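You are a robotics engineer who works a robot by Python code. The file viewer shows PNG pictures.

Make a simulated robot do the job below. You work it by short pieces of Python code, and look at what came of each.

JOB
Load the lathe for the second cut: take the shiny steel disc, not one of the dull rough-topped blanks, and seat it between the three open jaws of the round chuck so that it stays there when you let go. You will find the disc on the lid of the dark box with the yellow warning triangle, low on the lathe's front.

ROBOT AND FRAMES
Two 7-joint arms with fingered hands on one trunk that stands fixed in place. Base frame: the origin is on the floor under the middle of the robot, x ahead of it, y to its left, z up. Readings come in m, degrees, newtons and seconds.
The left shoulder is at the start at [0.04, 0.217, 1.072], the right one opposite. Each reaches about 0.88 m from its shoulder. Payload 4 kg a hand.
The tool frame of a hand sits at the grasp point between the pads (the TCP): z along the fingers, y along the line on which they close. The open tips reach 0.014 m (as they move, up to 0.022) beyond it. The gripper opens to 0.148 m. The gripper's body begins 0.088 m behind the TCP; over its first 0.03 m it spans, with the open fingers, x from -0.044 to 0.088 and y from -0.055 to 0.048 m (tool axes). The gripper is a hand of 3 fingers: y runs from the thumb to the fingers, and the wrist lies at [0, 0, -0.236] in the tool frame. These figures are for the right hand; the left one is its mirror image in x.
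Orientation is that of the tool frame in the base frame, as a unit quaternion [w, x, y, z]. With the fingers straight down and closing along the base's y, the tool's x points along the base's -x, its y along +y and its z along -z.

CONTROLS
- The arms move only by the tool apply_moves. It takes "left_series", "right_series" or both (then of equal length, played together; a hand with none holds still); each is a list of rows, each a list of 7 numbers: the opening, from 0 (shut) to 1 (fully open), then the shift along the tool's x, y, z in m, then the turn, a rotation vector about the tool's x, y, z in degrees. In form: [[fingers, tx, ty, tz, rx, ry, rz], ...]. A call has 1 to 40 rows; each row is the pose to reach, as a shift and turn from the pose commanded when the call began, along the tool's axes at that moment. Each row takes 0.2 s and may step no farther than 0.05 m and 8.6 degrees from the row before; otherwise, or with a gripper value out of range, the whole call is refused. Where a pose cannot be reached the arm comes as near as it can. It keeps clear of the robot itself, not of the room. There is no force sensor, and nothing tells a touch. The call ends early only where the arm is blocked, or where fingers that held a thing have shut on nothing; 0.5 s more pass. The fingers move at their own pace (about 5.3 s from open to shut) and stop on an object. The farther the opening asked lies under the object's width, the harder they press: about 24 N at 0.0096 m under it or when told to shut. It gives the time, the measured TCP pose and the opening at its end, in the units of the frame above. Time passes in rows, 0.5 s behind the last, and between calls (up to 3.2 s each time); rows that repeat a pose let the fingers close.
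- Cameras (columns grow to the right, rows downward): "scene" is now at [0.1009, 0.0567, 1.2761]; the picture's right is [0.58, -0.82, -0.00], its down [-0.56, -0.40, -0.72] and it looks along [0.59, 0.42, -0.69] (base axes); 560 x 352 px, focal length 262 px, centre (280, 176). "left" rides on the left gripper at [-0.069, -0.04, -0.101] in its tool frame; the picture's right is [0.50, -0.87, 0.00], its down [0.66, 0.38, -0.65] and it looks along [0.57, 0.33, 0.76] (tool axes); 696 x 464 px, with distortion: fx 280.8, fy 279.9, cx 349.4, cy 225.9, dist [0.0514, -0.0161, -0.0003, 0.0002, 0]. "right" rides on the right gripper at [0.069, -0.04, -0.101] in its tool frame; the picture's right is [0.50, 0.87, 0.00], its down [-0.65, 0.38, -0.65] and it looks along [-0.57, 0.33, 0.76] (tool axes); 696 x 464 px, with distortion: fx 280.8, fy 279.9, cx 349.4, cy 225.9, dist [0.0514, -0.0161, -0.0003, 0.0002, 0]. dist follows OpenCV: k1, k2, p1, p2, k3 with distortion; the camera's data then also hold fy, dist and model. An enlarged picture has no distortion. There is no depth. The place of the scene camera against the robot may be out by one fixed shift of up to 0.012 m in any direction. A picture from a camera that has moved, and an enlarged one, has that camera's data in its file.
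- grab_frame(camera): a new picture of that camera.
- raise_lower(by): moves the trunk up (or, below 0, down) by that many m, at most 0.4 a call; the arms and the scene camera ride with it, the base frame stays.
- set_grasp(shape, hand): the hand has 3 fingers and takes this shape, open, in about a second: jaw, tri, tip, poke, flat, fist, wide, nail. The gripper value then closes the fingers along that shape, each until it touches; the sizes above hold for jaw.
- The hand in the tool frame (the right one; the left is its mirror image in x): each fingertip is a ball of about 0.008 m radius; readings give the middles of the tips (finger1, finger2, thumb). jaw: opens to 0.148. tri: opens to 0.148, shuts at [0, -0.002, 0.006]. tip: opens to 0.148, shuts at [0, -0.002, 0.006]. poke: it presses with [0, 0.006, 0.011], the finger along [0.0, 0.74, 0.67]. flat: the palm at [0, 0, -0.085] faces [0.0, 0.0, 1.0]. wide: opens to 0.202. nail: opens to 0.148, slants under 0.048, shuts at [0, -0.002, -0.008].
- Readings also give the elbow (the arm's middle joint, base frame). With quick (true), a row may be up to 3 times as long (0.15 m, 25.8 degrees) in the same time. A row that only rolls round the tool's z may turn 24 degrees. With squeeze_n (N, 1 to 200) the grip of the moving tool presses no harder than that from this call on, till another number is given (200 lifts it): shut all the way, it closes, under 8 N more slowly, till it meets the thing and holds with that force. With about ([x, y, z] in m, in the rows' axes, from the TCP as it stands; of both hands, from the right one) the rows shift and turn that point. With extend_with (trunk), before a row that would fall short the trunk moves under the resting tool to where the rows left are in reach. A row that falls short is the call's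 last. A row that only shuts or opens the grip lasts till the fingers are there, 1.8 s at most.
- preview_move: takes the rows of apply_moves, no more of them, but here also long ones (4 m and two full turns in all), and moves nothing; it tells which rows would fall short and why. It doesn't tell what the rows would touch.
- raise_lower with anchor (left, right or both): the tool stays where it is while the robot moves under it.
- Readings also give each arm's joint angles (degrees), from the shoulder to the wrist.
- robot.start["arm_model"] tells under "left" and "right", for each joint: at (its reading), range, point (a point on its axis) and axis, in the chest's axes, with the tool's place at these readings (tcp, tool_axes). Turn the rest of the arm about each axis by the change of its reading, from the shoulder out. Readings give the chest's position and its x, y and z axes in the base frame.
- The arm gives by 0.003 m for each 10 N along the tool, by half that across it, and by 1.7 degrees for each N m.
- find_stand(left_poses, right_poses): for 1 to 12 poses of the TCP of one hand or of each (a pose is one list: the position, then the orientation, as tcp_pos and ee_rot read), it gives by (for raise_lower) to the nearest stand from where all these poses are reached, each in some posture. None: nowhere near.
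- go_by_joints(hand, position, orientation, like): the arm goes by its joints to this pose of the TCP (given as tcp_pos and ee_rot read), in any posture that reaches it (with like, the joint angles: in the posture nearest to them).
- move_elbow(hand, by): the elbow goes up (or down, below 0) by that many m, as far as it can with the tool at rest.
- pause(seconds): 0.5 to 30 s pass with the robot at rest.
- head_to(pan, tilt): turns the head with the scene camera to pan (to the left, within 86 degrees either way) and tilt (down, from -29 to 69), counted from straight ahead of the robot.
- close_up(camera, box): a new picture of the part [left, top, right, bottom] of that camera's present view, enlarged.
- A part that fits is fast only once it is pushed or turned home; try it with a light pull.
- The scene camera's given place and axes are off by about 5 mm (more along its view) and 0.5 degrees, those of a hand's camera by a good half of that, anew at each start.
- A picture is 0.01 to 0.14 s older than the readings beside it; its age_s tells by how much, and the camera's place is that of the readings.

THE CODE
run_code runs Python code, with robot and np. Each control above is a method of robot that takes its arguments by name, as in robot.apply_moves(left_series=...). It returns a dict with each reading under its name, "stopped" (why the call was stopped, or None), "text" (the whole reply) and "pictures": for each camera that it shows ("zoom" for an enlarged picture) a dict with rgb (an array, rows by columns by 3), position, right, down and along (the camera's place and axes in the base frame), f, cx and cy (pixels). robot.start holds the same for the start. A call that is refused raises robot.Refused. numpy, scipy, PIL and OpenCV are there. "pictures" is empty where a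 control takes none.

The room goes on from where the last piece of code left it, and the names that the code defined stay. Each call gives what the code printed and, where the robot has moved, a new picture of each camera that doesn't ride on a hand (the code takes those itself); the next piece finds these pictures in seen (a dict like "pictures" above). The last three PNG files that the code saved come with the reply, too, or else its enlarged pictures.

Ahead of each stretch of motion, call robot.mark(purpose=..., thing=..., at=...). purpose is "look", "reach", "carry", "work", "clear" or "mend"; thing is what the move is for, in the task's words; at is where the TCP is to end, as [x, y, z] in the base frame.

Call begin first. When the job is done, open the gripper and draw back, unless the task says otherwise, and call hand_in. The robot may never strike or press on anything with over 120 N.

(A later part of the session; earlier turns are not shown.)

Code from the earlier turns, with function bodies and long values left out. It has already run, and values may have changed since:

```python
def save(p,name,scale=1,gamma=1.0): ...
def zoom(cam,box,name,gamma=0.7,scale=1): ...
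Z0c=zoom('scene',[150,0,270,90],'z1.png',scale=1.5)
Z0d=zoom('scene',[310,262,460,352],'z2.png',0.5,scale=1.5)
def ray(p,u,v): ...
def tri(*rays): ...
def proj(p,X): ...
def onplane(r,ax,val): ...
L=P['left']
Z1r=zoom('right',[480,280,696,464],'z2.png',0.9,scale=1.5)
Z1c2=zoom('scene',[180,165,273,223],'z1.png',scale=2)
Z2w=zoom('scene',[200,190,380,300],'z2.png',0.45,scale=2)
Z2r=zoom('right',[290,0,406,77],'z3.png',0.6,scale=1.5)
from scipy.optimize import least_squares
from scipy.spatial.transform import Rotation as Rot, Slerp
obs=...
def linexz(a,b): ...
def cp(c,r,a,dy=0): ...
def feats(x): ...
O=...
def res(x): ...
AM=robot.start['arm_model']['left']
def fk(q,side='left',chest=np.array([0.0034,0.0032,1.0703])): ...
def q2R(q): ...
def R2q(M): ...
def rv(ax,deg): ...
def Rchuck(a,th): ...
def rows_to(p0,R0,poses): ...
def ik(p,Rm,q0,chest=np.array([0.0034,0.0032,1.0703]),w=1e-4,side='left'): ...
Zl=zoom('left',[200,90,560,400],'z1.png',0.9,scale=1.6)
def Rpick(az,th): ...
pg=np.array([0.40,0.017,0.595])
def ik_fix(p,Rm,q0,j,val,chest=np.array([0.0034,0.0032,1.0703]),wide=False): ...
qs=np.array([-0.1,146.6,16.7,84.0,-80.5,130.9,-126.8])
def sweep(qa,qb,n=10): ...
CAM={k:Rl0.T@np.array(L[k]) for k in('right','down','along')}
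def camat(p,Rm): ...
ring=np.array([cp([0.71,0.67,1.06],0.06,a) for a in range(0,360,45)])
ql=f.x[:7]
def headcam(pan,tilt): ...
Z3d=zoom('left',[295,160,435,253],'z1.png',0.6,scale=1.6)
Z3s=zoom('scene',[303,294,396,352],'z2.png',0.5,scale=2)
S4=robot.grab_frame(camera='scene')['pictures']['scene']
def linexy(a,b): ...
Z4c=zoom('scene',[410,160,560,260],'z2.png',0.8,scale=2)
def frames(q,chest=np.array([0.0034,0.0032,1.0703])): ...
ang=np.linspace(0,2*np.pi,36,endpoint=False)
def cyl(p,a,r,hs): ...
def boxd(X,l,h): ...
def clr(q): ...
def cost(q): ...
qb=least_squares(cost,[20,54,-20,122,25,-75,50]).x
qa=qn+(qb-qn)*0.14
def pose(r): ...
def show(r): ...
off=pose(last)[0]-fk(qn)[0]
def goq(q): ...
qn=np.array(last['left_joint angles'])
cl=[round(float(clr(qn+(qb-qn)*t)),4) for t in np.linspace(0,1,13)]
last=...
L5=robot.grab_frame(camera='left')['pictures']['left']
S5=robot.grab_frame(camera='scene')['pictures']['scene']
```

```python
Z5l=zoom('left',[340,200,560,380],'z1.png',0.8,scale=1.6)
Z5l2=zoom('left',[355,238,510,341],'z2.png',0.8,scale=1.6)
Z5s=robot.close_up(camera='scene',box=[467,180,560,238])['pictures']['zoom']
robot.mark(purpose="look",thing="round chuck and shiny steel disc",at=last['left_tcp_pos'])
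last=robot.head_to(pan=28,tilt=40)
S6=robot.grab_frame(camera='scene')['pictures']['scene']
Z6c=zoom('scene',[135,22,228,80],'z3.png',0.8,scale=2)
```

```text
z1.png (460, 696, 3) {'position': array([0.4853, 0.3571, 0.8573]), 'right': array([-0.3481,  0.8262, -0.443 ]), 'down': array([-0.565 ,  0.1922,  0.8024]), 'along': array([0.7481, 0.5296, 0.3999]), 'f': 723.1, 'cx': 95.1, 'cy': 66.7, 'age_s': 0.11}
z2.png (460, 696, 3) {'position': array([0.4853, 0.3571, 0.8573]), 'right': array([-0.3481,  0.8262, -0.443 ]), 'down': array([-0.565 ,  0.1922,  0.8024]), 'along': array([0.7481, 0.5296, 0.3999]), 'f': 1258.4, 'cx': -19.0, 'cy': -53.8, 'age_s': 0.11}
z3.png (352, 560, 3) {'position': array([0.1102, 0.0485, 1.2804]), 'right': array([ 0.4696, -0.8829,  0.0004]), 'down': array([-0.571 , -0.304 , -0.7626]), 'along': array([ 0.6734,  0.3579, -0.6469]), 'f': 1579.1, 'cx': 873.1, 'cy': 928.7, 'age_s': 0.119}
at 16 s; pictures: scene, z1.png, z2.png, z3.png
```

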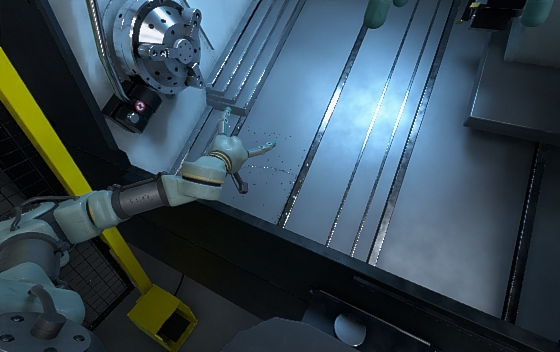

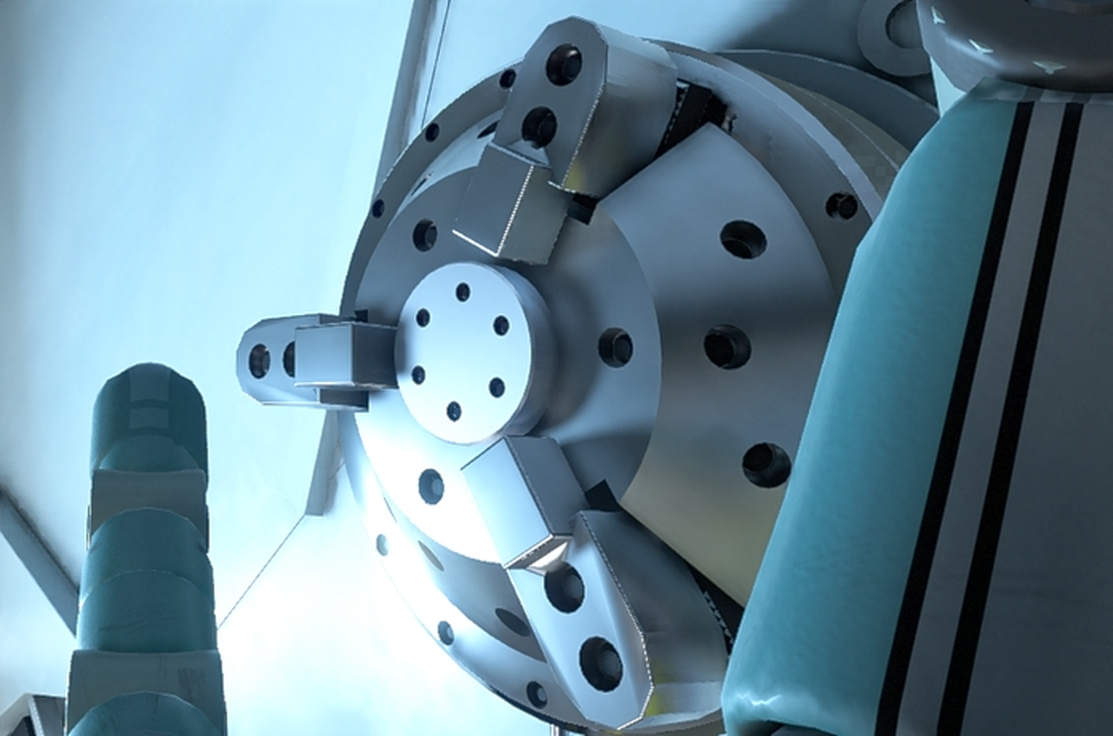

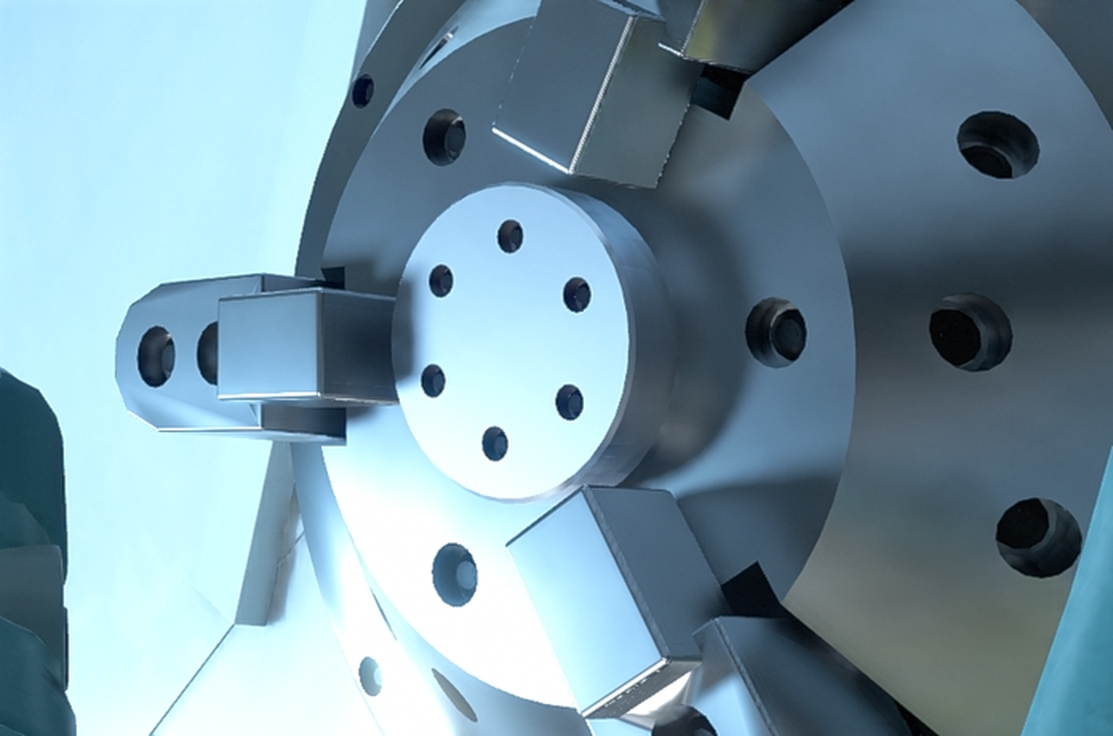

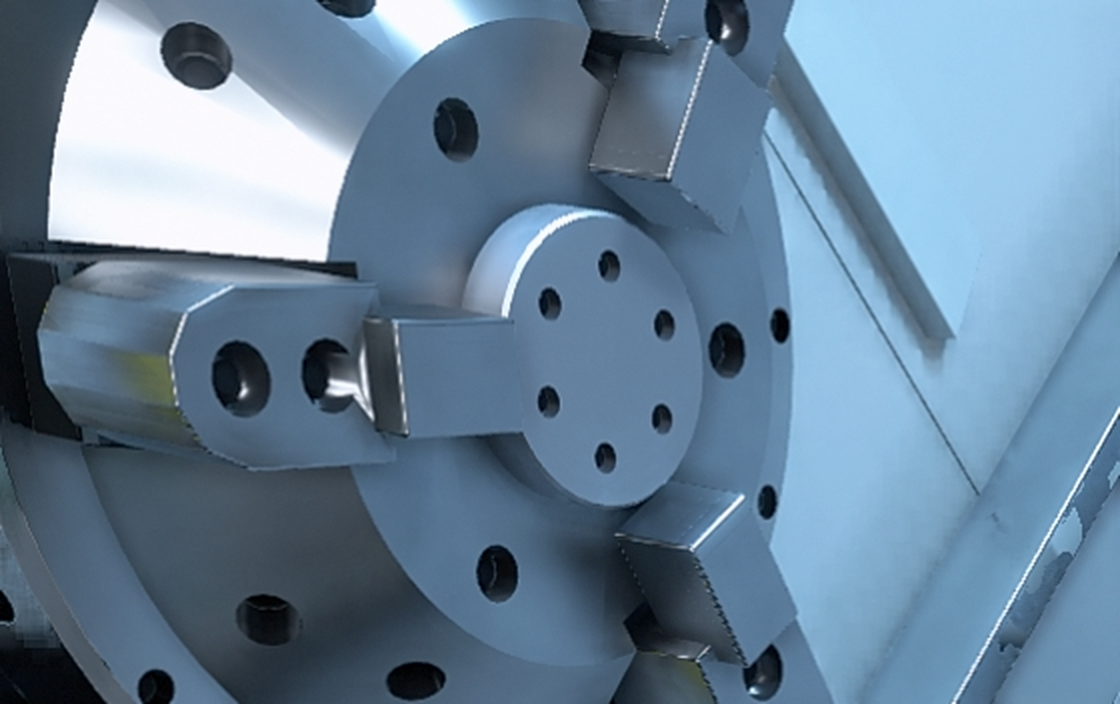

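```python
class Prm:
    def __init__(s): s.d={};s.x=[];s.sig=[]
    def add(s,n,v,sig=None):
        v=np.atleast_1d(np.array(v,float));s.d[n]=slice(len(s.x),len(s.x)+len(v));s.x+=list(v);s.sig+=[sig if sig else np.inf]*len(v)
    def un(s,x): return {n:(x[i] if i.stop-i.start>1 else x[i][0]) for n,i in s.d.items()}
def chuckF(g):
    Rm=Rot.from_rotvec(np.radians([g['tilt'][0],0,g['tilt'][1]])).as_matrix();F={}
    def pt(r,a,dy=0,w=0):
        a=np.radians(a);return g['c']+Rm@np.array([r*np.cos(a)-w*np.sin(a),dy,r*np.sin(a)+w*np.cos(a)])
    for k,n in enumerate('ULD'):
        a=g['a0']+120*k
        F[n+'o']=pt(g['ro'],a,g['yb']);F[n+'i']=pt(g['ri'],a,g['yb'])
        for sn,sg in(('+',1),('-',-1)):
            F[n+'if'+sn]=pt(g['rj'],a,g['yf'],sg*g['w']);F[n+'ib'+sn]=pt(g['rj'],a,g['yk'],sg*g['w']);F[n+'of'+sn]=pt(g['rjo'],a,g['yf'],sg*g['w'])
        F['f%d'%k]=pt(g['rf'],a-60,g['yface'])
    for k in range(6):F['b%d'%k]=pt(g['rb'],g['ab']+60*k)
    return F
OB=[('scene','s6',Z6c,2,{'Uif+':(669,180),'Uif-':(727,232),'Uib+':(590,167),'Uof+':(711,41),'Uof-':(773,99),'Lif-':(514,320),'Lif+':(523,432),'Lof-':(396,322),'Lof+':(406,436),'Dif-':(692,549),'Dif+':(744,494),'Dib-':(616,536),'Dib+':(670,482),'Dof-':(746,667),'Dof+':(797,612),'b0':(664,325),'b1':(609,266),'b2':(549,303),'b3':(548,402),'b4':(605,457),'b5':(661,418),'f0':(726,350),'f1':(456,129),'f2':(497,573),'Lo':(241,378),'Li':(329,375)}),
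('left','l5',Z5l2,1.6,{'Uif-':(319,291),'Uif+':(322,397),'Uof-':(219,298),'Uof+':(219,399),'Dif+':(493,129),'Dif-':(571,173),'Dib-':(656,187),'Dof-':(632,14),'Lif-':(507,545),'Lif+':(586,486),'Lib+':(672,491),'Lof-':(584,714),'Lof+':(667,659),'b0':(441,281),'b1':(433,381),'b2':(495,444),'b3':(569,402),'b4':(577,295),'b5':(510,236),'f0':(444,137),'f1':(455,574),'f2':(776,332)}),
('left','l5',Z5l,1.6,dict(Do=(564,64),Di=(539,127),Uo=(259,360),Lo=(601,663),Li=(564,588))),
('scene','s0',Z0c,1.5,O[0][2]),('scene','s1',Z1c2,2,O[1][2]),('right','r1',Z1r,1.5,O[3][2]),
('scene','s4',Z4c,2,{'Do':(920,621),'Di':(917,569),'b3':(838,371),'b4':(863,412),'Dif-':(906,484),'Dif+':(968,463),'Uif+':(1007,270),'Uif-':(1043,310)}),
('scene','s2',Z2w,2,dict(h1=(253,358),h2=(857,357),br=(189,355))),('scene','s0',Z0d,1.5,dict(h1=(164,108),h2=(778,481),br=(108,74))),
('right','r1',Z2r,1.5,dict(h1=(713,442),br=(796,535))),('left','l3',Z3d,1.6,dict(h1=(361,193),h2=(972,161),br=(45,199)))]
RIM=[('scene','s2',)+obs[0],('right','r1',)+obs[1],('scene','s0',)+obs[2],
('scene','s3',Z3s,np.array([(535,237),(440,265),(385,350),(378,420),(410,520),(470,590),(610,646),(700,615),(752,535),(760,470),(735,370),(670,290),(600,248)])/2),
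('left','l3',Z3d,np.array([(640,250),(590,271),(560,315),(551,365),(565,412),(595,442),(635,453),(685,432),(714,385),(722,340),(710,295),(680,262)])/1.6)]
BOT=[('left','l3',Z3d,np.array([(527,350),(533,388),(552,422),(580,444),(536,306)])/1.6),('scene','s3',Z3s,np.array([(366,440),(371,490),(386,535)])/2)]
def corr(p,cam,pic,g):
    q=dict(p);B=np.stack([p['right'],p['down'],p['along']],1)
    B2=B@Rot.from_rotvec(np.radians(g[cam+'R']+g[pic+'R'])).as_matrix()
    q['right'],q['down'],q['along']=B2.T;q['position']=p['position']+B@g[cam+'T']+g[pic+'T']+(g['shift'] if cam=='scene' else 0);return q
def solveBA():
    pr=Prm()
    for n,v in dict(c=[0.71,0.685,1.06],a0=48,ro=.11,ri=.086,yb=-.003,rj=.038,rjo=.068,w=.012,yf=-.018,yk=0.004,rf=.055,yface=.014,rb=.021,ab=9,h1=[.46,.117,.58],h2=[.46,-.14,.58],br=[.47,.15,.57],disc=[.4,.017,.6],rd=.036,th=.025).items(): pr.add(n,v)
    pr.add('tilt',[0,0],0.15);pr.add('shift',[0,0,0],0.005)
    for c,a,b in(('scene',0.4,0.004),('left',0.25,0.0025),('right',0.25,0.0025)): pr.add(c+'R',[0]*3,a);pr.add(c+'T',[0]*3,b)
    for pic in sorted({o[1] for o in OB+RIM+BOT}): pr.add(pic+'R',[0]*3,0.08);pr.add(pic+'T',[0]*3,0.0003)
    x0=np.array(pr.x);sig=np.array(pr.sig);m=np.isfinite(sig)
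    def res(x):
        g=pr.un(x);F=chuckF(g);F.update({k:g[k] for k in('h1','h2','br')});o=[(x-x0)[m]/sig[m]]
        for cam,pic,p,s,d in OB:
            o.append((proj(corr(p,cam,pic,g),np.array([F[k] for k in d]))-(np.array(list(d.values()))+0.5)/s).ravel()/0.7)
        for lst,dz in((RIM,0),(BOT,g['th'])):
            for cam,pic,p,pts in lst:
                q=corr(p,cam,pic,g);X=np.array([onplane(ray(q,u+.3,v+.3),2,g['disc'][2]-dz) for u,v in pts])
                o.append((np.hypot(*(X[:,:2]-g['disc'][:2]).T)-g['rd'])/0.0004)
        return np.concatenate(o)
    f=least_squares(res,x0,x_scale='jac');sd=np.sqrt(np.diag(np.linalg.pinv(f.jac.T@f.jac)))
    g=pr.un(f.x);e=pr.un(sd);print('rms',np.sqrt(np.mean(f.fun**2)),np.abs(f.fun).max())
    for k in g:
        if not(len(k)==3 and k[1].isdigit()): print(k,np.round(g[k],4),np.round(e[k],4))
    return g
G=solveBA()
```

```text
rms 3.6919209175289995 24.18923585148954
c [0.7272 0.7148 1.0688] [0.0021 0.002  0.0013]
a0 45.4687 0.1036
ro 0.1122 0.0005
ri 0.0885 0.0004
yb -0.0044 0.0002
rj 0.0419 0.0002
rjo 0.0765 0.0003
w 0.0117 0.0001
yf -0.0132 0.0001
yk 0.0128 0.0002
rf 0.0566 0.0002
yface 0.014 0.0002
rb 0.0219 0.0001
ab 7.3709 0.2287
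h1 [0.4601 0.1244 0.6417] [0.0022 0.0015 0.0046]
h2 [ 0.4527 -0.1277  0.6577] [0.0023 0.0031 0.0048]
br [0.4837 0.1756 0.5367] [0.0024 0.0013 0.0057]
disc [0.4013 0.0309 0.6551] [0.002  0.002  0.0045]
rd 0.0348 0.0003
th 0.0137 0.0004
tilt [0.0994 1.7734] [0.0927 0.1049]
shift [ 0.0331 -0.0024  0.0259] [0.0024 0.0026 0.0026]
sceneR [-2.2464 -2.597   0.1044] [0.1063 0.106  0.0829]
sceneT [ 0.0056 -0.0165  0.0002] [0.0018 0.0022 0.0015]
leftR [0.6874 1.6728 3.0179] [0.1266 0.1293 0.0998]
leftT [-0.0043  0.0102  0.0264] [0.0014 0.002  0.0014]
rightR [-1.5677  0.2525  0.5681] [0.1369 0.1512 0.1314]
rightT [ 0.0002 -0.0119 -0.0039] [0.002 0.002 0.002]
at 16 s; pictures: none, as the robot has not moved
```

```python
def resid(g):
    F=chuckF(g);F.update({k:g[k] for k in('h1','h2','br')})
    for cam,pic,p,s,d in OB:
        r=proj(corr(p,cam,pic,g),np.array([F[k] for k in d]))-(np.array(list(d.values()))+0.5)/s
        print(cam,pic,{k:tuple(map(float,v.round(1))) for k,v in zip(d,r)})
resid(G)
for k in OB[1][4]:
    if k in OB[0][4]:
        X,e=tri(ray(Z6c,*np.array(OB[0][4][k])/2),ray(Z5l2,*np.array(OB[1][4][k])/1.6));print(k,X,e)
```

```text
scene s6 {'Uif+': (-1.1, -0.6), 'Uif-': (1.5, 0.5), 'Uib+': (-1.4, 0.1), 'Uof+': (-0.6, 0.1), 'Uof-': (-0.5, 0.1), 'Lif-': (-1.2, 0.3), 'Lif+': (-0.8, -1.4), 'Lof-': (-1.4, 0.7), 'Lof+': (-0.4, -0.1), 'Dif-': (-0.2, -0.1), 'Dif+': (0.7, 0.4), 'Dib-': (-0.1, -1.2), 'Dib+': (0.0, -0.9), 'Dof-': (0.6, -1.2), 'Dof+': (0.8, -0.6), 'b0': (0.6, 0.1), 'b1': (0.3, 0.1), 'b2': (0.3, 0.4), 'b3': (0.2, -0.1), 'b4': (0.4, 0.4), 'b5': (0.9, 0.6), 'f0': (1.4, -0.0), 'f1': (-0.2, 0.6), 'f2': (0.5, 0.1), 'Lo': (-0.5, 1.0), 'Li': (-0.2, 0.8)}
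left l5 {'Uif-': (0.6, -0.4), 'Uif+': (-0.3, -0.8), 'Uof-': (1.0, 0.8), 'Uof+': (1.1, -0.2), 'Dif+': (-1.4, 0.4), 'Dif-': (-0.7, 0.8), 'Dib-': (-1.6, 0.7), 'Dof-': (-0.4, 0.8), 'Lif-': (0.3, 0.7), 'Lif+': (-0.2, 0.6), 'Lib+': (0.1, -0.2), 'Lof-': (0.3, 0.9), 'Lof+': (2.0, -0.2), 'b0': (-0.2, -0.5), 'b1': (0.3, -0.5), 'b2': (0.5, -0.5), 'b3': (0.6, 0.0), 'b4': (-0.3, -0.5), 'b5': (-0.3, -0.2), 'f0': (-0.8, -0.7), 'f1': (1.4, -0.4), 'f2': (-0.2, -0.6)}
left l5 {'Do': (-2.3, -0.3), 'Di': (-1.8, -0.5), 'Uo': (-0.1, 0.4), 'Lo': (0.4, 0.2), 'Li': (0.4, -0.8)}
scene s0 {'Do': (1.8, 0.1), 'Di': (1.2, -0.3), 'Lo': (-0.6, -0.0), 'Li': (-0.7, 0.6), 'b0': (-0.4, -0.5), 'b1': (-0.5, -0.6), 'b2': (-0.8, 0.2), 'b3': (-0.0, -0.1), 'b4': (-0.0, 0.1), 'b5': (-0.0, -0.2), 'f0': (0.6, -0.6), 'f1': (-0.7, -0.1), 'f2': (0.2, 0.1)}
scene s1 {'Uo': (2.1, 2.8), 'Ui': (1.8, 1.4), 'Lo': (0.0, -0.9), 'Li': (-0.3, -1.1), 'b3': (-0.8, -0.3), 'b4': (-1.0, -0.6), 'f2': (-1.3, -1.5)}
right r1 {'Do': (-0.0, -1.9), 'Di': (-0.9, -1.2)}
scene s4 {'Do': (-4.3, -1.1), 'Di': (-2.9, -1.0), 'b3': (1.4, -1.0), 'b4': (0.1, -0.9), 'Dif-': (-1.7, -0.7), 'Dif+': (-1.3, 0.6), 'Uif+': (5.5, 1.9), 'Uif-': (3.3, 2.2)}
scene s2 {'h1': (4.2, -6.8), 'h2': (-2.2, -0.5), 'br': (2.5, 16.9)}
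scene s0 {'h1': (9.0, -6.3), 'h2': (-1.3, 2.5), 'br': (-13.8, 11.9)}
right r1 {'h1': (1.1, -2.0), 'br': (3.1, 8.0)}
left l3 {'h1': (-6.0, 7.7), 'h2': (1.4, -2.4), 'br': (10.7, -13.3)}
Uif- [0.7574 0.6854 1.0777] [0.002, 0.002]
Uif+ [0.7392 0.6844 1.0929] [0.0027, 0.0027]
Uof- [0.7816 0.6854 1.1033] [0.0023, 0.0023]
Uof+ [0.7633 0.685  1.1191] [0.0023, 0.0023]
Dif+ [0.7448 0.6853 1.0175] [0.0026, 0.0026]
Dif- [0.7219 0.6844 1.0101] [0.0026, 0.0026]
Dib- [0.7215 0.7102 1.0095] [0.0027, 0.0027]
Dof- [0.7321 0.6839 0.9768] [0.0023, 0.0023]
Lif- [0.6811 0.6842 1.0741] [0.0025, 0.0025]
Lif+ [0.6754 0.6834 1.0506] [0.0024, 0.0024]
Lof- [0.6469 0.684  1.0813] [0.0025, 0.0025]
Lof+ [0.6413 0.6831 1.0584] [0.0021, 0.0021]
b0 [0.7418 0.6982 1.0577] [0.0024, 0.0024]
b1 [0.7275 0.6979 1.0746] [0.0023, 0.0023]
b2 [0.7057 0.6978 1.0709] [0.0023, 0.0023]
b3 [0.6979 0.6973 1.0501] [0.0023, 0.0023]
b4 [0.7122 0.6977 1.0334] [0.0025, 0.0025]
b5 [0.7344 0.6983 1.0372] [0.0024, 0.0024]
f0 [0.7764 0.7129 1.042 ] [0.0024, 0.0024]
f1 [0.7025 0.7119 1.108 ] [0.0023, 0.0023]
f2 [0.6811 0.711  1.0116] [0.0025, 0.0025]
at 16 s; pictures: none, as the robot has not moved
```

```python
OB[-1][4].pop('br')
G=solveBA();resid(G)
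```

```text
rms 0.7203740874266589 2.5633025858683673
c [0.7173 0.6992 1.0563] [0.0022 0.0019 0.0013]
a0 48.094 0.1104
ro 0.1127 0.0005
ri 0.0888 0.0004
yb -0.0038 0.0002
rj 0.0422 0.0002
rjo 0.0769 0.0003
w 0.0118 0.0001
yf -0.0133 0.0001
yk 0.0126 0.0002
rf 0.0568 0.0003
yface 0.0141 0.0002
rb 0.0219 0.0001
ab 10.027 0.2323
h1 [0.4635 0.1196 0.5737] [0.0024 0.0016 0.0052]
h2 [ 0.4629 -0.1585  0.5765] [0.0026 0.0036 0.0057]
br [0.4724 0.1528 0.5575] [0.0025 0.0015 0.0053]
disc [0.4002 0.0191 0.5925] [0.0021 0.0022 0.0051]
rd 0.0373 0.0003
th 0.0178 0.0005
tilt [0.0366 0.0724] [0.0925 0.1085]
shift [-0.0015  0.0064 -0.0034] [0.0026 0.0027 0.0026]
sceneR [0.0441 0.0539 0.0904] [0.1096 0.1164 0.083 ]
sceneT [-0.0002 -0.0004 -0.0046] [0.0019 0.0023 0.0016]
leftR [-0.411  -0.2566 -0.0859] [0.1271 0.1279 0.1163]
leftT [0.0009 0.0001 0.0021] [0.0014 0.0021 0.0015]
rightR [ 0.0525 -0.1185  0.0503] [0.1488 0.1713 0.1394]
rightT [-0.0014  0.0003 -0.0015] [0.0021 0.0021 0.002 ]
scene s6 {'Uif+': (-0.7, -0.8), 'Uif-': (1.6, 0.5), 'Uib+': (-1.1, -0.2), 'Uof+': (-0.1, -0.1), 'Uof-': (-0.5, 0.1), 'Lif-': (-0.5, 0.1), 'Lif+': (-0.2, -1.5), 'Lof-': (-0.2, 0.3), 'Lof+': (0.6, -0.3), 'Dif-': (-0.4, 0.3), 'Dif+': (0.3, 0.9), 'Dib-': (-0.4, -0.9), 'Dib+': (-0.5, -0.4), 'Dof-': (0.0, -0.7), 'Dof+': (-0.0, 0.1), 'b0': (0.2, 0.2), 'b1': (0.2, 0.1), 'b2': (0.5, 0.4), 'b3': (0.3, -0.1), 'b4': (0.1, 0.4), 'b5': (0.4, 0.6), 'f0': (0.2, 0.2), 'f1': (0.1, 0.3), 'f2': (0.0, 0.1), 'Lo': (0.0, 0.2), 'Li': (0.0, 0.2)}
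left l5 {'Uif-': (0.3, -0.6), 'Uif+': (-1.0, -1.1), 'Uof-': (0.5, 0.7), 'Uof+': (0.2, -0.4), 'Dif+': (-0.5, -0.2), 'Dif-': (0.1, 0.1), 'Dib-': (-1.3, 0.8), 'Dof-': (1.1, 0.2), 'Lif-': (-0.5, 0.6), 'Lif+': (-0.6, 0.3), 'Lib+': (-0.7, 0.5), 'Lof-': (-0.9, 0.9), 'Lof+': (1.2, -0.3), 'b0': (0.1, -0.3), 'b1': (0.2, -0.4), 'b2': (0.1, -0.5), 'b3': (0.5, -0.1), 'b4': (-0.0, -0.4), 'b5': (0.2, 0.0), 'f0': (0.0, 0.0), 'f1': (0.4, 0.2), 'f2': (0.1, -0.2)}
left l5 {'Do': (-0.4, 0.2), 'Di': (-0.1, -0.1), 'Uo': (0.2, 0.6), 'Lo': (0.3, 0.1), 'Li': (0.5, -0.9)}
scene s0 {'Do': (0.1, 0.3), 'Di': (-0.2, -0.1), 'Lo': (0.3, -0.7), 'Li': (-0.1, 0.1), 'b0': (-0.4, -0.1), 'b1': (-0.1, -0.1), 'b2': (-0.2, 0.4), 'b3': (0.3, -0.0), 'b4': (-0.0, 0.3), 'b5': (-0.1, 0.1), 'f0': (0.1, -0.0), 'f1': (0.3, 0.1), 'f2': (0.1, -0.1)}
scene s1 {'Uo': (0.3, 0.3), 'Ui': (0.3, -0.7), 'Lo': (-0.4, 0.4), 'Li': (-0.5, -0.1), 'b3': (0.1, 0.1), 'b4': (0.1, -0.1), 'f2': (-0.0, 0.1)}
right r1 {'Do': (-0.2, 0.1), 'Di': (0.1, 0.0)}
scene s4 {'Do': (0.6, -0.2), 'Di': (0.4, -0.5), 'b3': (-0.4, 0.2), 'b4': (-0.5, 0.0), 'Dif-': (-0.0, 0.1), 'Dif+': (-0.3, 0.4), 'Uif+': (0.7, 0.2), 'Uif-': (-0.4, 0.0)}
scene s2 {'h1': (0.5, -0.6), 'h2': (-0.1, -1.1), 'br': (0.2, 0.4)}
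scene s0 {'h1': (0.0, 0.3), 'h2': (0.4, 0.2), 'br': (-0.1, -0.4)}
right r1 {'h1': (0.2, 0.1), 'br': (-0.0, -0.0)}
left l3 {'h1': (-0.1, 0.2), 'h2': (-0.6, 0.6)}
at 16 s; pictures: none, as the robot has not moved
```

```python
from scipy.interpolate import CubicSpline, PchipInterpolator
from scipy.spatial.transform import RotationSpline
E1=np.array([-np.sqrt(3)/2,.5,0]);E2=np.array([np.sqrt(3)/2,.5,0]);ET=np.array([0,-1.,0])
rp=(0.075+0.016)/np.sqrt(3)
PIN=rp*(E2+ET)/2+[0,0,0.006]
TH=30
Rg=Rpick(-55,TH);pin_g=np.array([G['disc'][0],G['disc'][1],G['disc'][2]-0.008]);pg=pin_g-Rg@PIN
Rc=Rchuck(-10,TH);pin_c=G['c']+[-0.005,-0.011,-0.005];pc=pin_c-Rc@PIN
print(pg,pc)
def path(wps,vs=0.035,va=6.0,nmin=3):
    g=np.array([w[0] for w in wps]);p=np.array([w[1] for w in wps]);Rs=Rot.from_matrix([w[2] for w in wps])
    d=[max(np.linalg.norm(p[i+1]-p[i])/vs,np.degrees((Rs[i].inv()*Rs[i+1]).magnitude())/va,0.3) for i in range(len(p)-1)]
    s=np.r_[0,np.cumsum(d)];n=max(nmin,int(np.ceil(s[-1]*1.25)))
    u=(np.arange(n)+.5)/n;v=np.minimum(1,np.minimum(u,1-u)/0.2+0.1);t=np.minimum(np.cumsum(v)/v.sum()*s[-1],s[-1])
    Pp=CubicSpline(s,p,bc_type='natural')(t);Gg=PchipInterpolator(s,g)(t)
    RR=(RotationSpline(s,Rs) if len(s)>2 else Slerp(s,Rs))(t).as_matrix()
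    return [(float(np.clip(a,0,1)),b,c) for a,b,c in zip(Gg,Pp,RR)]
def handpts(g):
    r=0.008+g*0.074;o=[]
    for e in(E1,E2,ET):
        o+=[(r*e+[0,0,.006],.009),((r+0.007)*e+[0,0,-.018],.013),((r+0.004)*e+[0,0,-.045],.014),(0.04*e+[0,0,-.088],.018)]
    o+=[(np.array([0,0,-.11]),.05),(CAM['position'],.025),(np.array([0,0,-.18]),.04),(np.array([0,0,-.236]),.05)]
    return o
BOX={'sill':([0.472,-1,0],[0.515,1,0.725]),'rail':([0.459,-1,0.67],[0.48,0.05,0.71]),'box':([0.33,-0.17,0.3],[0.48,0.135,0.574])}
def check(ps):
    return {k:round(float(min(boxd((p+Rm@x)[None],*b)-r for g,p,Rm in ps for x,r in handpts(g))),4) for k,b in BOX.items()}
def slerp(A,B,t): return Slerp([0,1],Rot.from_matrix([A,B]))(t).as_matrix()
p0,R0=pose(last)
up=np.array([0,0,1.])*0.6-Rg[:,2]*0.4;up/=np.linalg.norm(up)
ppre=pg+0.055*up
ps=path([(1,p0,R0),(0.85,[0.47,0.22,0.85],slerp(R0,Rg,0.6)),(0.74,pg+0.15*up,slerp(R0,Rg,0.95)),(0.72,ppre,Rg)])
print(len(ps),check(ps),check([(0.72,pg,Rg)]))
q=np.array(last['left_joint angles'])
for g,p,Rm in ps[::3]+[(0.72,pg,Rg)]:
    q,e=ik(p-off,Rm,q);print(p,q.round(0),round(e,4),fk(q)[2][3])
print(robot.preview_move(left_series=rows_to(p0,R0,ps+[(0.72,pg,Rg),(0.5,pg+0.16*up,Rg),(0.5,[0.5,0.22,0.92],slerp(Rg,Rc,0.45)),(0.5,pc+[-0.03,-0.15,0],Rc),(0.5,pc+[0,-0.05,0],Rc),(0.5,pc+[0,0.008,0],Rc)]))['text'])
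```

```text
[0.4115 0.0029 0.6029] [0.7317 0.6699 1.0479]
22 {'sill': 0.0252, 'rail': 0.0122, 'box': 0.0532} {'sill': 0.0187, 'rail': 0.0126, 'box': -0.0006}
[0.583  0.4187 0.9022] [ 30.  63. -37. 124.  20. -79.  64.] 0.0 [0.1503 0.5359 0.9269]
[0.5574 0.3777 0.8908] [ 33.  61. -36. 131.  38. -93.  68.] 0.0 [0.1645 0.5284 0.9223]
[0.5179 0.3109 0.8728] [  41.   57.  -40.  137.   63. -112.   85.] 0.0 [0.199  0.5116 0.921 ]
[0.4754 0.2308 0.8526] [  50.   51.  -49.  141.   84. -123.  107.] 0.0 [0.2437 0.4859 0.927 ]
[0.4305 0.1351 0.827 ] [  55.   41.  -58.  142.   93. -126.  127.] 0.0 [0.2902 0.4357 0.9162]
[0.3985 0.0515 0.7813] [  48.   30.  -61.  139.   88. -123.  132.] 0.0 [0.2963 0.3767 0.8633]
[0.3975 0.0158 0.7019] [  37.   27.  -61.  128.   71. -107.  116.] 0.0 [0.2531 0.3576 0.8081]
[0.405  0.0123 0.6567] [ 32.  26. -61. 121.  64. -96. 106.] 0.0 [0.2317 0.357  0.7918]
[0.4115 0.0029 0.6029] [ 28.  25. -62. 112.  56. -86.  97.] 0.0 [0.2153 0.3451 0.7757]
every row is in reach
left fingertips at the last pose, as now bent (base frame): [[0.804, 0.643, 1.034], [0.711, 0.704, 1.123], [0.686, 0.704, 0.983]]
at 16 s; pictures: scene
```

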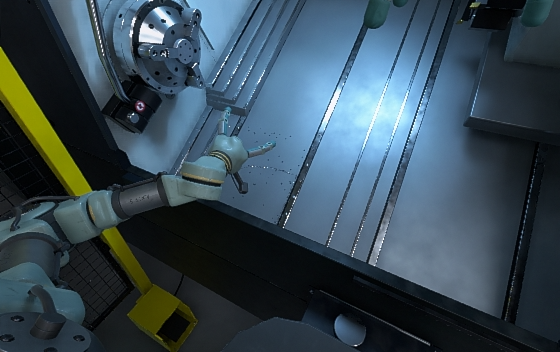

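```python
ps=path([(1,p0,R0),(0.85,[0.465,0.22,0.85],slerp(R0,Rg,0.6)),(0.75,pg+0.15*up+[-0.012,0,0],slerp(R0,Rg,0.95)),(0.72,ppre+[-0.004,0,0],Rg)])
print(check(ps))
cmd=(p0,R0)
def move(ps,**kw):
    global cmd,last
    r=robot.apply_moves(left_series=rows_to(cmd[0],cmd[1],ps),**kw);last=r;show(r)
    if r['stopped']: print(r['text']);cmd=pose(r)
    else: cmd=(np.array(ps[-1][1]),np.array(ps[-1][2]))
    p,Rm=pose(r);print('off cmd',p-cmd[0],np.degrees(Rot.from_matrix(Rm@cmd[1].T).as_rotvec()));return r
robot.mark(purpose="reach",thing="shiny steel disc",at=list(map(float,pg)))
st7=move(ps)
L7=robot.grab_frame(camera='left')['pictures']['left'];save(L7,'left.png',1.6,0.7)
Z7s=zoom('scene',[280,258,430,352],'z1.png',0.55,scale=2)
```

```text
{'sill': 0.0292, 'rail': 0.0162, 'box': 0.0532}
{'stopped': None, 'left_tcp_pos': [0.4, 0.0116, 0.6578], 'left_ee_rot': [0.252, 0.651, 0.714, -0.056], 'left_opening': 0.1086, 'left_fingertips': [[-0.0534, 0.0316, 0.0061], [0.0532, 0.0311, 0.0064], [-0.0005, -0.0612, 0.0058]], 'left_joint angles': [25.1, 22.7, -51.9, 121.7, 64.6, -103.7, 102.0], 'left_elbow': [0.2043, 0.3378, 0.7698], 'chest position': [0.0041, 0.0021, 1.0716]}
off cmd [-0.001  -0.0007  0.0011] [0.0191 0.1179 0.2622]
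z1.png (352, 560, 3) {'position': array([0.1103, 0.0469, 1.2817]), 'right': array([ 0.4695, -0.8829, -0.0008]), 'down': array([-0.5711, -0.303 , -0.7629]), 'along': array([ 0.6734,  0.3586, -0.6465]), 'f': 979.0, 'cx': 0.0, 'cy': -305.1, 'age_s': 0.116}
at 21 s; pictures: scene, left.png, z1.png
```

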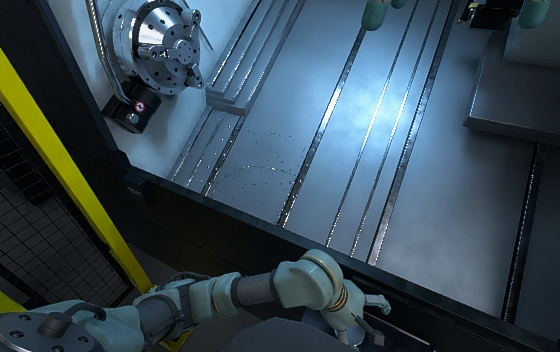

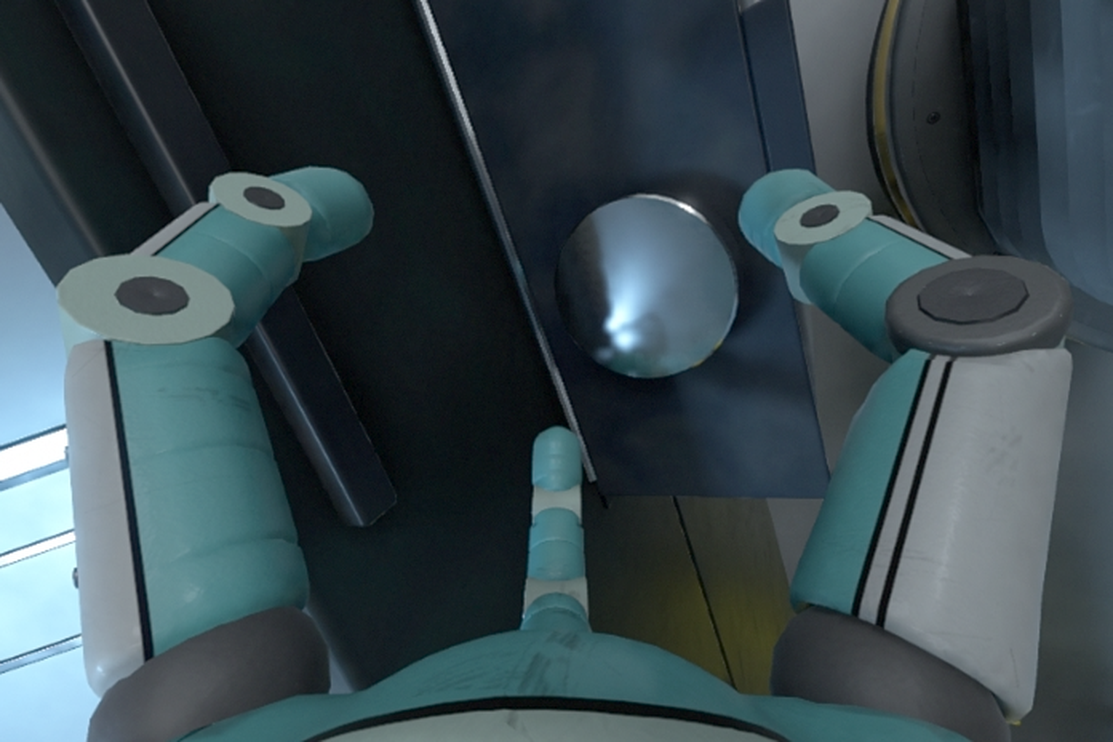

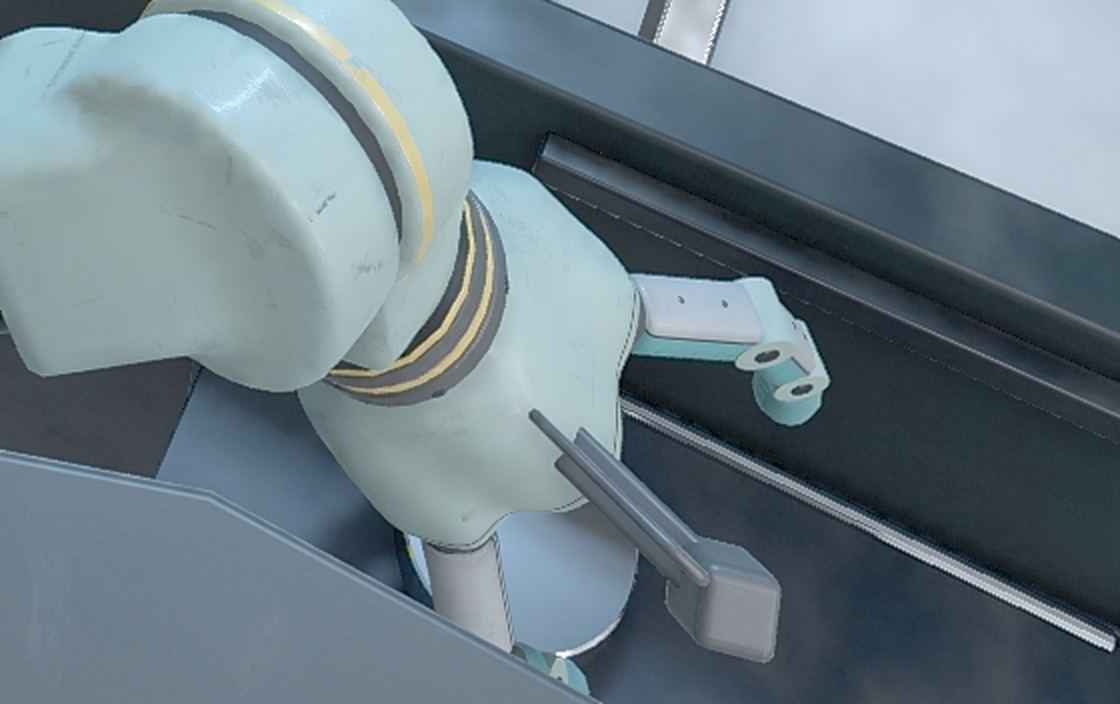

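```python
Z7d=zoom('left',[300,105,510,250],'z1.png',0.55,scale=1.6)
Z7h=zoom('left',[300,240,540,400],'z2.png',0.55,scale=1.6)
Z7r=zoom('right',[280,0,430,100],'z3.png',0.6,scale=1.5)
```

```text
z1.png (460, 696, 3) {'position': array([ 0.3355, -0.0142,  0.7645]), 'right': array([-0.8429,  0.3219, -0.4312]), 'down': array([0.156 , 0.9131, 0.3766]), 'along': array([ 0.515 ,  0.2501, -0.8199]), 'f': 895.4, 'cx': 174.3, 'cy': 382.7, 'age_s': 0.117}
z2.png (460, 696, 3) {'position': array([ 0.3355, -0.0142,  0.7645]), 'right': array([-0.8429,  0.3219, -0.4312]), 'down': array([0.156 , 0.9131, 0.3766]), 'along': array([ 0.515 ,  0.2501, -0.8199]), 'f': 818.5, 'cx': 147.5, 'cy': -40.7, 'age_s': 0.117}
z3.png (460, 696, 3) {'position': array([0.3804, 0.021 , 1.3465]), 'right': array([-0.4995,  0.8663,  0.0001]), 'down': array([0.6572, 0.379 , 0.6515]), 'along': array([ 0.5644,  0.3255, -0.7586]), 'f': 1319.7, 'cx': 322.2, 'cy': 1041.3, 'age_s': 0.109}
at 21 s; pictures: z1.png, z2.png, z3.png
```

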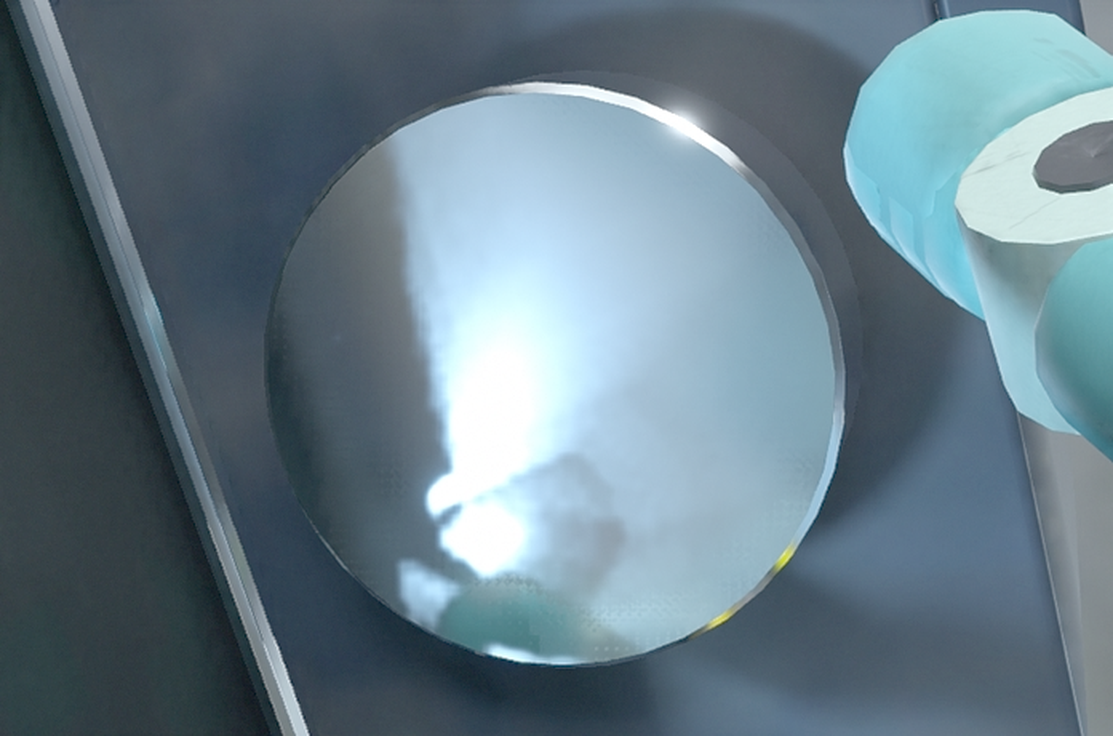

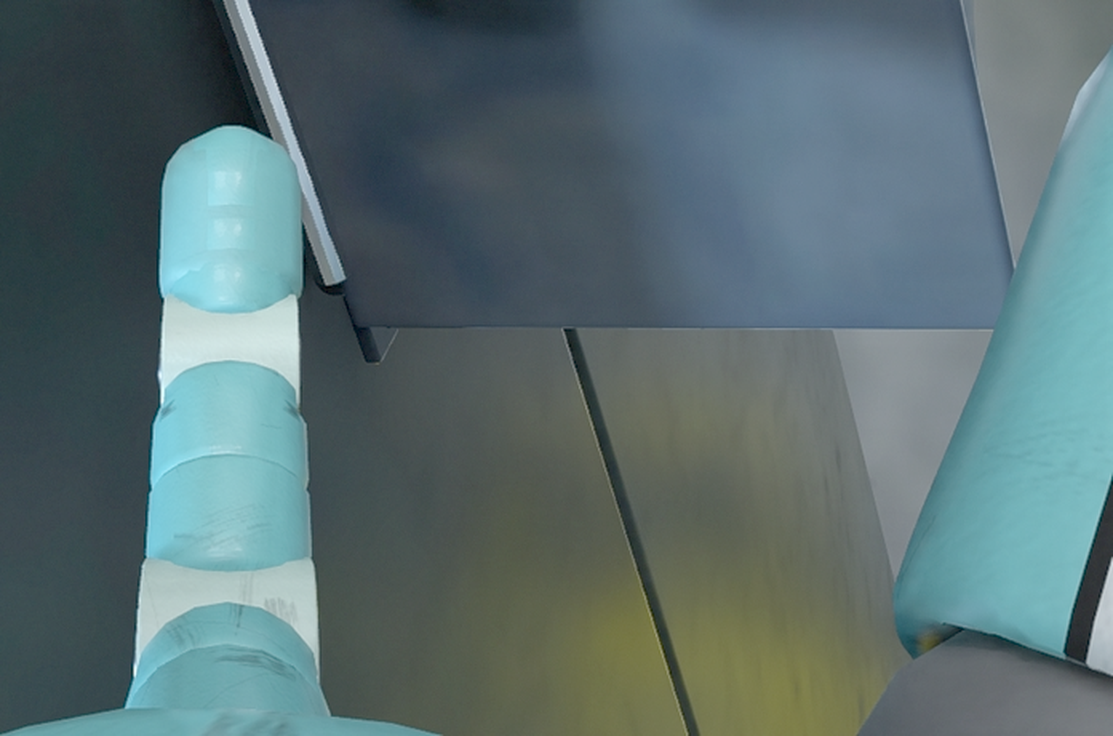

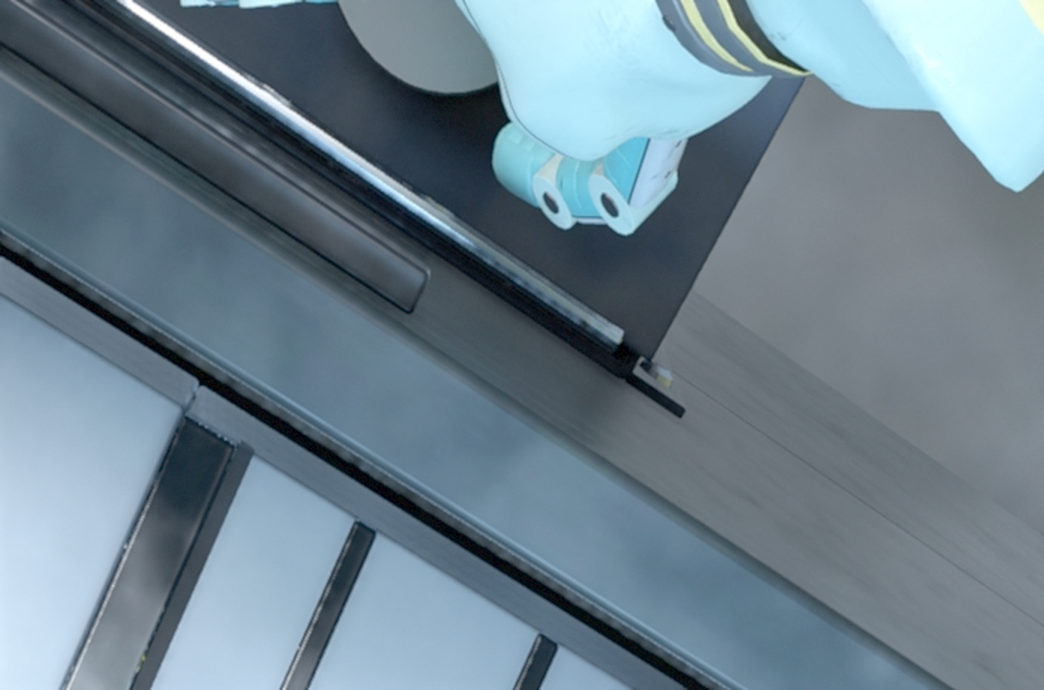

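```python
OB.append(('left','l7',Z7h,1.6,dict(h1=(335,283),br=(373,362))))
RIM.append(('left','l7',Z7d,np.array([(555,82),(640,97),(740,157),(812,255),(844,370),(838,460),(795,555),(730,620),(640,660),(560,668),(480,657),(400,618),(320,537),(278,450),(264,370),(288,250),(345,168),(440,104)])/1.6))
BOT.append(('left','l7',Z7d,np.array([(600,71),(700,93),(770,141),(820,200),(850,270),(860,320)])/1.6))
def tipsW(r):
    p,Rm=pose(r);return p+np.array(r['left_fingertips'])@Rm.T
T7=tipsW(st7)
SIL=[('left','l7',L7,T7[0],np.array([(373,215),(362,182),(335,168),(360,243)])/1.6),
('left','l7',Z7d,T7[2],np.array([(845,150),(870,78),(920,28),(980,11),(860,205)])/1.6),
('left','l7',Z7h,T7[1],np.array([(232,125),(185,145),(280,145),(165,180),(298,180)])/1.6)]
for cam,pic,p,X,pts in SIL:
    for q in(p,corr(p,cam,'l5',G)):
        print([round(float(np.linalg.norm(np.cross(X-o,d))),4) for o,d in (ray(q,u,v) for u,v in pts)])
G=solveBA()
for cam,pic,p,X,pts in SIL:
    q=corr(p,cam,pic,G);print([round(float(np.linalg.norm(np.cross(X-o,d))),4) for o,d in (ray(q,u,v) for u,v in pts)])
for lst,dz in((RIM[-1:],0),(BOT,G['th'])):
    for cam,pic,p,pts in lst:
        q=corr(p,cam,pic,G);X=np.array([onplane(ray(q,u+.3,v+.3),2,G['disc'][2]-dz) for u,v in pts]);print(pic,(np.hypot(*(X[:,:2]-G['disc'][:2]).T)-G['rd']))
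```

```text
[0.0084, 0.0118, 0.0127, 0.0061]
[0.009, 0.0111, 0.0112, 0.0078]
[0.0087, 0.0104, 0.0117, 0.012, 0.0072]
[0.0089, 0.0096, 0.0103, 0.0103, 0.0082]
[0.0107, 0.0102, 0.0103, 0.0096, 0.0094]
[0.0097, 0.0093, 0.0096, 0.009, 0.0091]
rms 0.708918870637325 2.6461136849613776
c [0.7164 0.6988 1.0569] [0.0018 0.0015 0.0009]
a0 48.0576 0.1042
ro 0.1127 0.0004
ri 0.0888 0.0004
yb -0.0038 0.0002
rj 0.0422 0.0002
rjo 0.0769 0.0003
w 0.0118 0.0001
yf -0.0133 0.0001
yk 0.0126 0.0002
rf 0.0568 0.0002
yface 0.0141 0.0002
rb 0.0219 0.0001
ab 9.9902 0.2293
h1 [0.4625 0.1198 0.5737] [0.0012 0.001  0.0013]
h2 [ 0.4619 -0.1588  0.5762] [0.0013 0.0015 0.0019]
br [0.472  0.153  0.5557] [0.0013 0.001  0.0015]
disc [0.3993 0.0191 0.5922] [0.0011 0.0011 0.0013]
rd 0.0374 0.0001
th 0.0179 0.0004
tilt [0.0334 0.0708] [0.0904 0.1016]
shift [-0.0024  0.0065 -0.0025] [0.0019 0.0021 0.0023]
sceneR [0.0132 0.0542 0.1173] [0.1062 0.1024 0.0694]
sceneT [-0.     -0.0004 -0.0046] [0.0018 0.0022 0.0015]
leftR [-0.4073 -0.2518 -0.0526] [0.1087 0.1098 0.1039]
leftT [0.0004 0.001  0.0016] [0.0012 0.0014 0.0009]
rightR [ 0.053  -0.1342  0.0579] [0.1444 0.1481 0.1036]
rightT [-0.0008  0.     -0.0023] [0.002  0.0021 0.0014]
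[0.0082, 0.0101, 0.0104, 0.008]
[0.0091, 0.0094, 0.0097, 0.0096, 0.0088]
[0.0087, 0.009, 0.0085, 0.0093, 0.0083]
l7 [ 0.0002  0.0003  0.     -0.0004 -0.0003 -0.0001  0.      0.0001 -0.
 -0.0001  0.0003  0.0002 -0.     -0.0001  0.     -0.0001 -0.0003 -0.0002]
l3 [-0.0001 -0.0003 -0.0003 -0.0001  0.    ]
s3 [0.0001 0.0005 0.0007]
l7 [ 0.0001  0.0004  0.0002  0.0001 -0.0002 -0.0002]
at 21 s; pictures: none, as the robot has not moved
```

```python
def plane(p,a,b):
    o,d1=ray(p,*a);_,d2=ray(p,*b);n=np.cross(d1,d2);return o,n/np.linalg.norm(n)
def hit(r,pl): return r[0]+r[1]*((pl[0]-r[0])@pl[1])/(r[1]@pl[1])
A=corr(Z7h,'left','l7',G);B=corr(Z3d,'left','l3',G)
pl=plane(A,(400/1.6,327/1.6),(980/1.6,329/1.6))
print(hit(ray(B,326/1.6,196/1.6),pl),hit(ray(B,345/1.6,520/1.6),pl))
print(tipsW(st7))
```

```text
[0.4626 0.1322 0.5709] [0.3484 0.1329 0.5697]
[[ 0.4334 -0.0344  0.6835]
 [ 0.4303  0.0615  0.637 ]
 [ 0.3431 -0.0002  0.6378]]
at 21 s; pictures: none, as the robot has not moved
```

```python
rp=0.0528;PIN=rp*(E2+ET)/2+[-0.0002,0.0002,0.0061]
pin_g=np.array([G['disc'][0],G['disc'][1],0.5838]);pg=pin_g-Rg@PIN
bias=cmd[0]-pose(last)[0]
robot.mark(purpose="reach",thing="shiny steel disc",at=list(map(float,pg)))
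ps=path([(0.72,cmd[0],Rg),(0.675,pg+bias,Rg)],vs=0.012)
st8=move(ps)
print(tipsW(st8))
Z8a=zoom('left',[300,60,600,330],'z1.png',0.55,scale=1.6)
T=tipsW(st8);mid=(T[1]+T[2])/2;print(mid-pin_g)
if not st8['stopped'] and np.linalg.norm(mid-pin_g)<0.006:
    st9=move([(0.48,cmd[0],Rg)]*2)
    print(tipsW(st9))
    Z9=zoom('left',[300,60,600,330],'z2.png',0.55,scale=1.6)
    L9=robot.grab_frame(camera='left')['pictures']['left'];save(L9,'left.png',1.6,0.7)
```

```text
{'stopped': None, 'left_tcp_pos': [0.4123, 0.0025, 0.6012], 'left_ee_rot': [0.252, 0.65, 0.715, -0.056], 'left_opening': 0.0994, 'left_fingertips': [[-0.0502, 0.0294, 0.0061], [0.0503, 0.0294, 0.0062], [0.0, -0.0574, 0.0058]], 'left_joint angles': [21.8, 20.8, -52.6, 111.5, 56.1, -91.4, 91.3], 'left_elbow': [0.1876, 0.3221, 0.7564], 'chest position': [0.004, 0.002, 1.0716]}
off cmd [ 0.0008 -0.0012  0.0002] [-0.0035  0.1533  0.4185]
[[ 0.4436 -0.0408  0.6249]
 [ 0.4408  0.0497  0.5813]
 [ 0.359  -0.0084  0.582 ]]
z1.png (460, 696, 3) {'position': array([ 0.3475, -0.0234,  0.7083]), 'right': array([-0.8437,  0.3227, -0.4291]), 'down': array([0.1572, 0.9126, 0.3772]), 'along': array([ 0.5132,  0.2508, -0.8207]), 'f': 483.0, 'cx': 181.1, 'cy': 281.3, 'age_s': 0.11}
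[ 0.0006  0.0015 -0.0022]
{'stopped': None, 'left_tcp_pos': [0.412, 0.0035, 0.6002], 'left_ee_rot': [0.253, 0.65, 0.714, -0.057], 'left_opening': 0.0742, 'left_fingertips': [[-0.029, 0.0168, 0.0054], [0.0393, 0.0272, 0.0058], [-0.0001, -0.0486, 0.0066]], 'left_joint angles': [21.7, 20.9, -52.5, 111.4, 56.0, -91.0, 91.0], 'left_elbow': [0.1871, 0.3279, 0.755], 'chest position': [0.0042, 0.0019, 1.0716]}
off cmd [ 0.0005 -0.0002 -0.0008] [-0.1663  0.1175  0.3214]
[[ 0.4304 -0.0223  0.6123]
 [ 0.4387  0.0405  0.5848]
 [ 0.3674 -0.0065  0.5825]]
z2.png (460, 696, 3) {'position': array([ 0.3483, -0.0222,  0.7082]), 'right': array([-0.8426,  0.3215, -0.4321]), 'down': array([0.1567, 0.9139, 0.3744]), 'along': array([ 0.5153,  0.2478, -0.8204]), 'f': 483.0, 'cx': 181.1, 'cy': 281.3, 'age_s': 0.117}
at 25 s; pictures: scene, z1.png, z2.png, left.png
```

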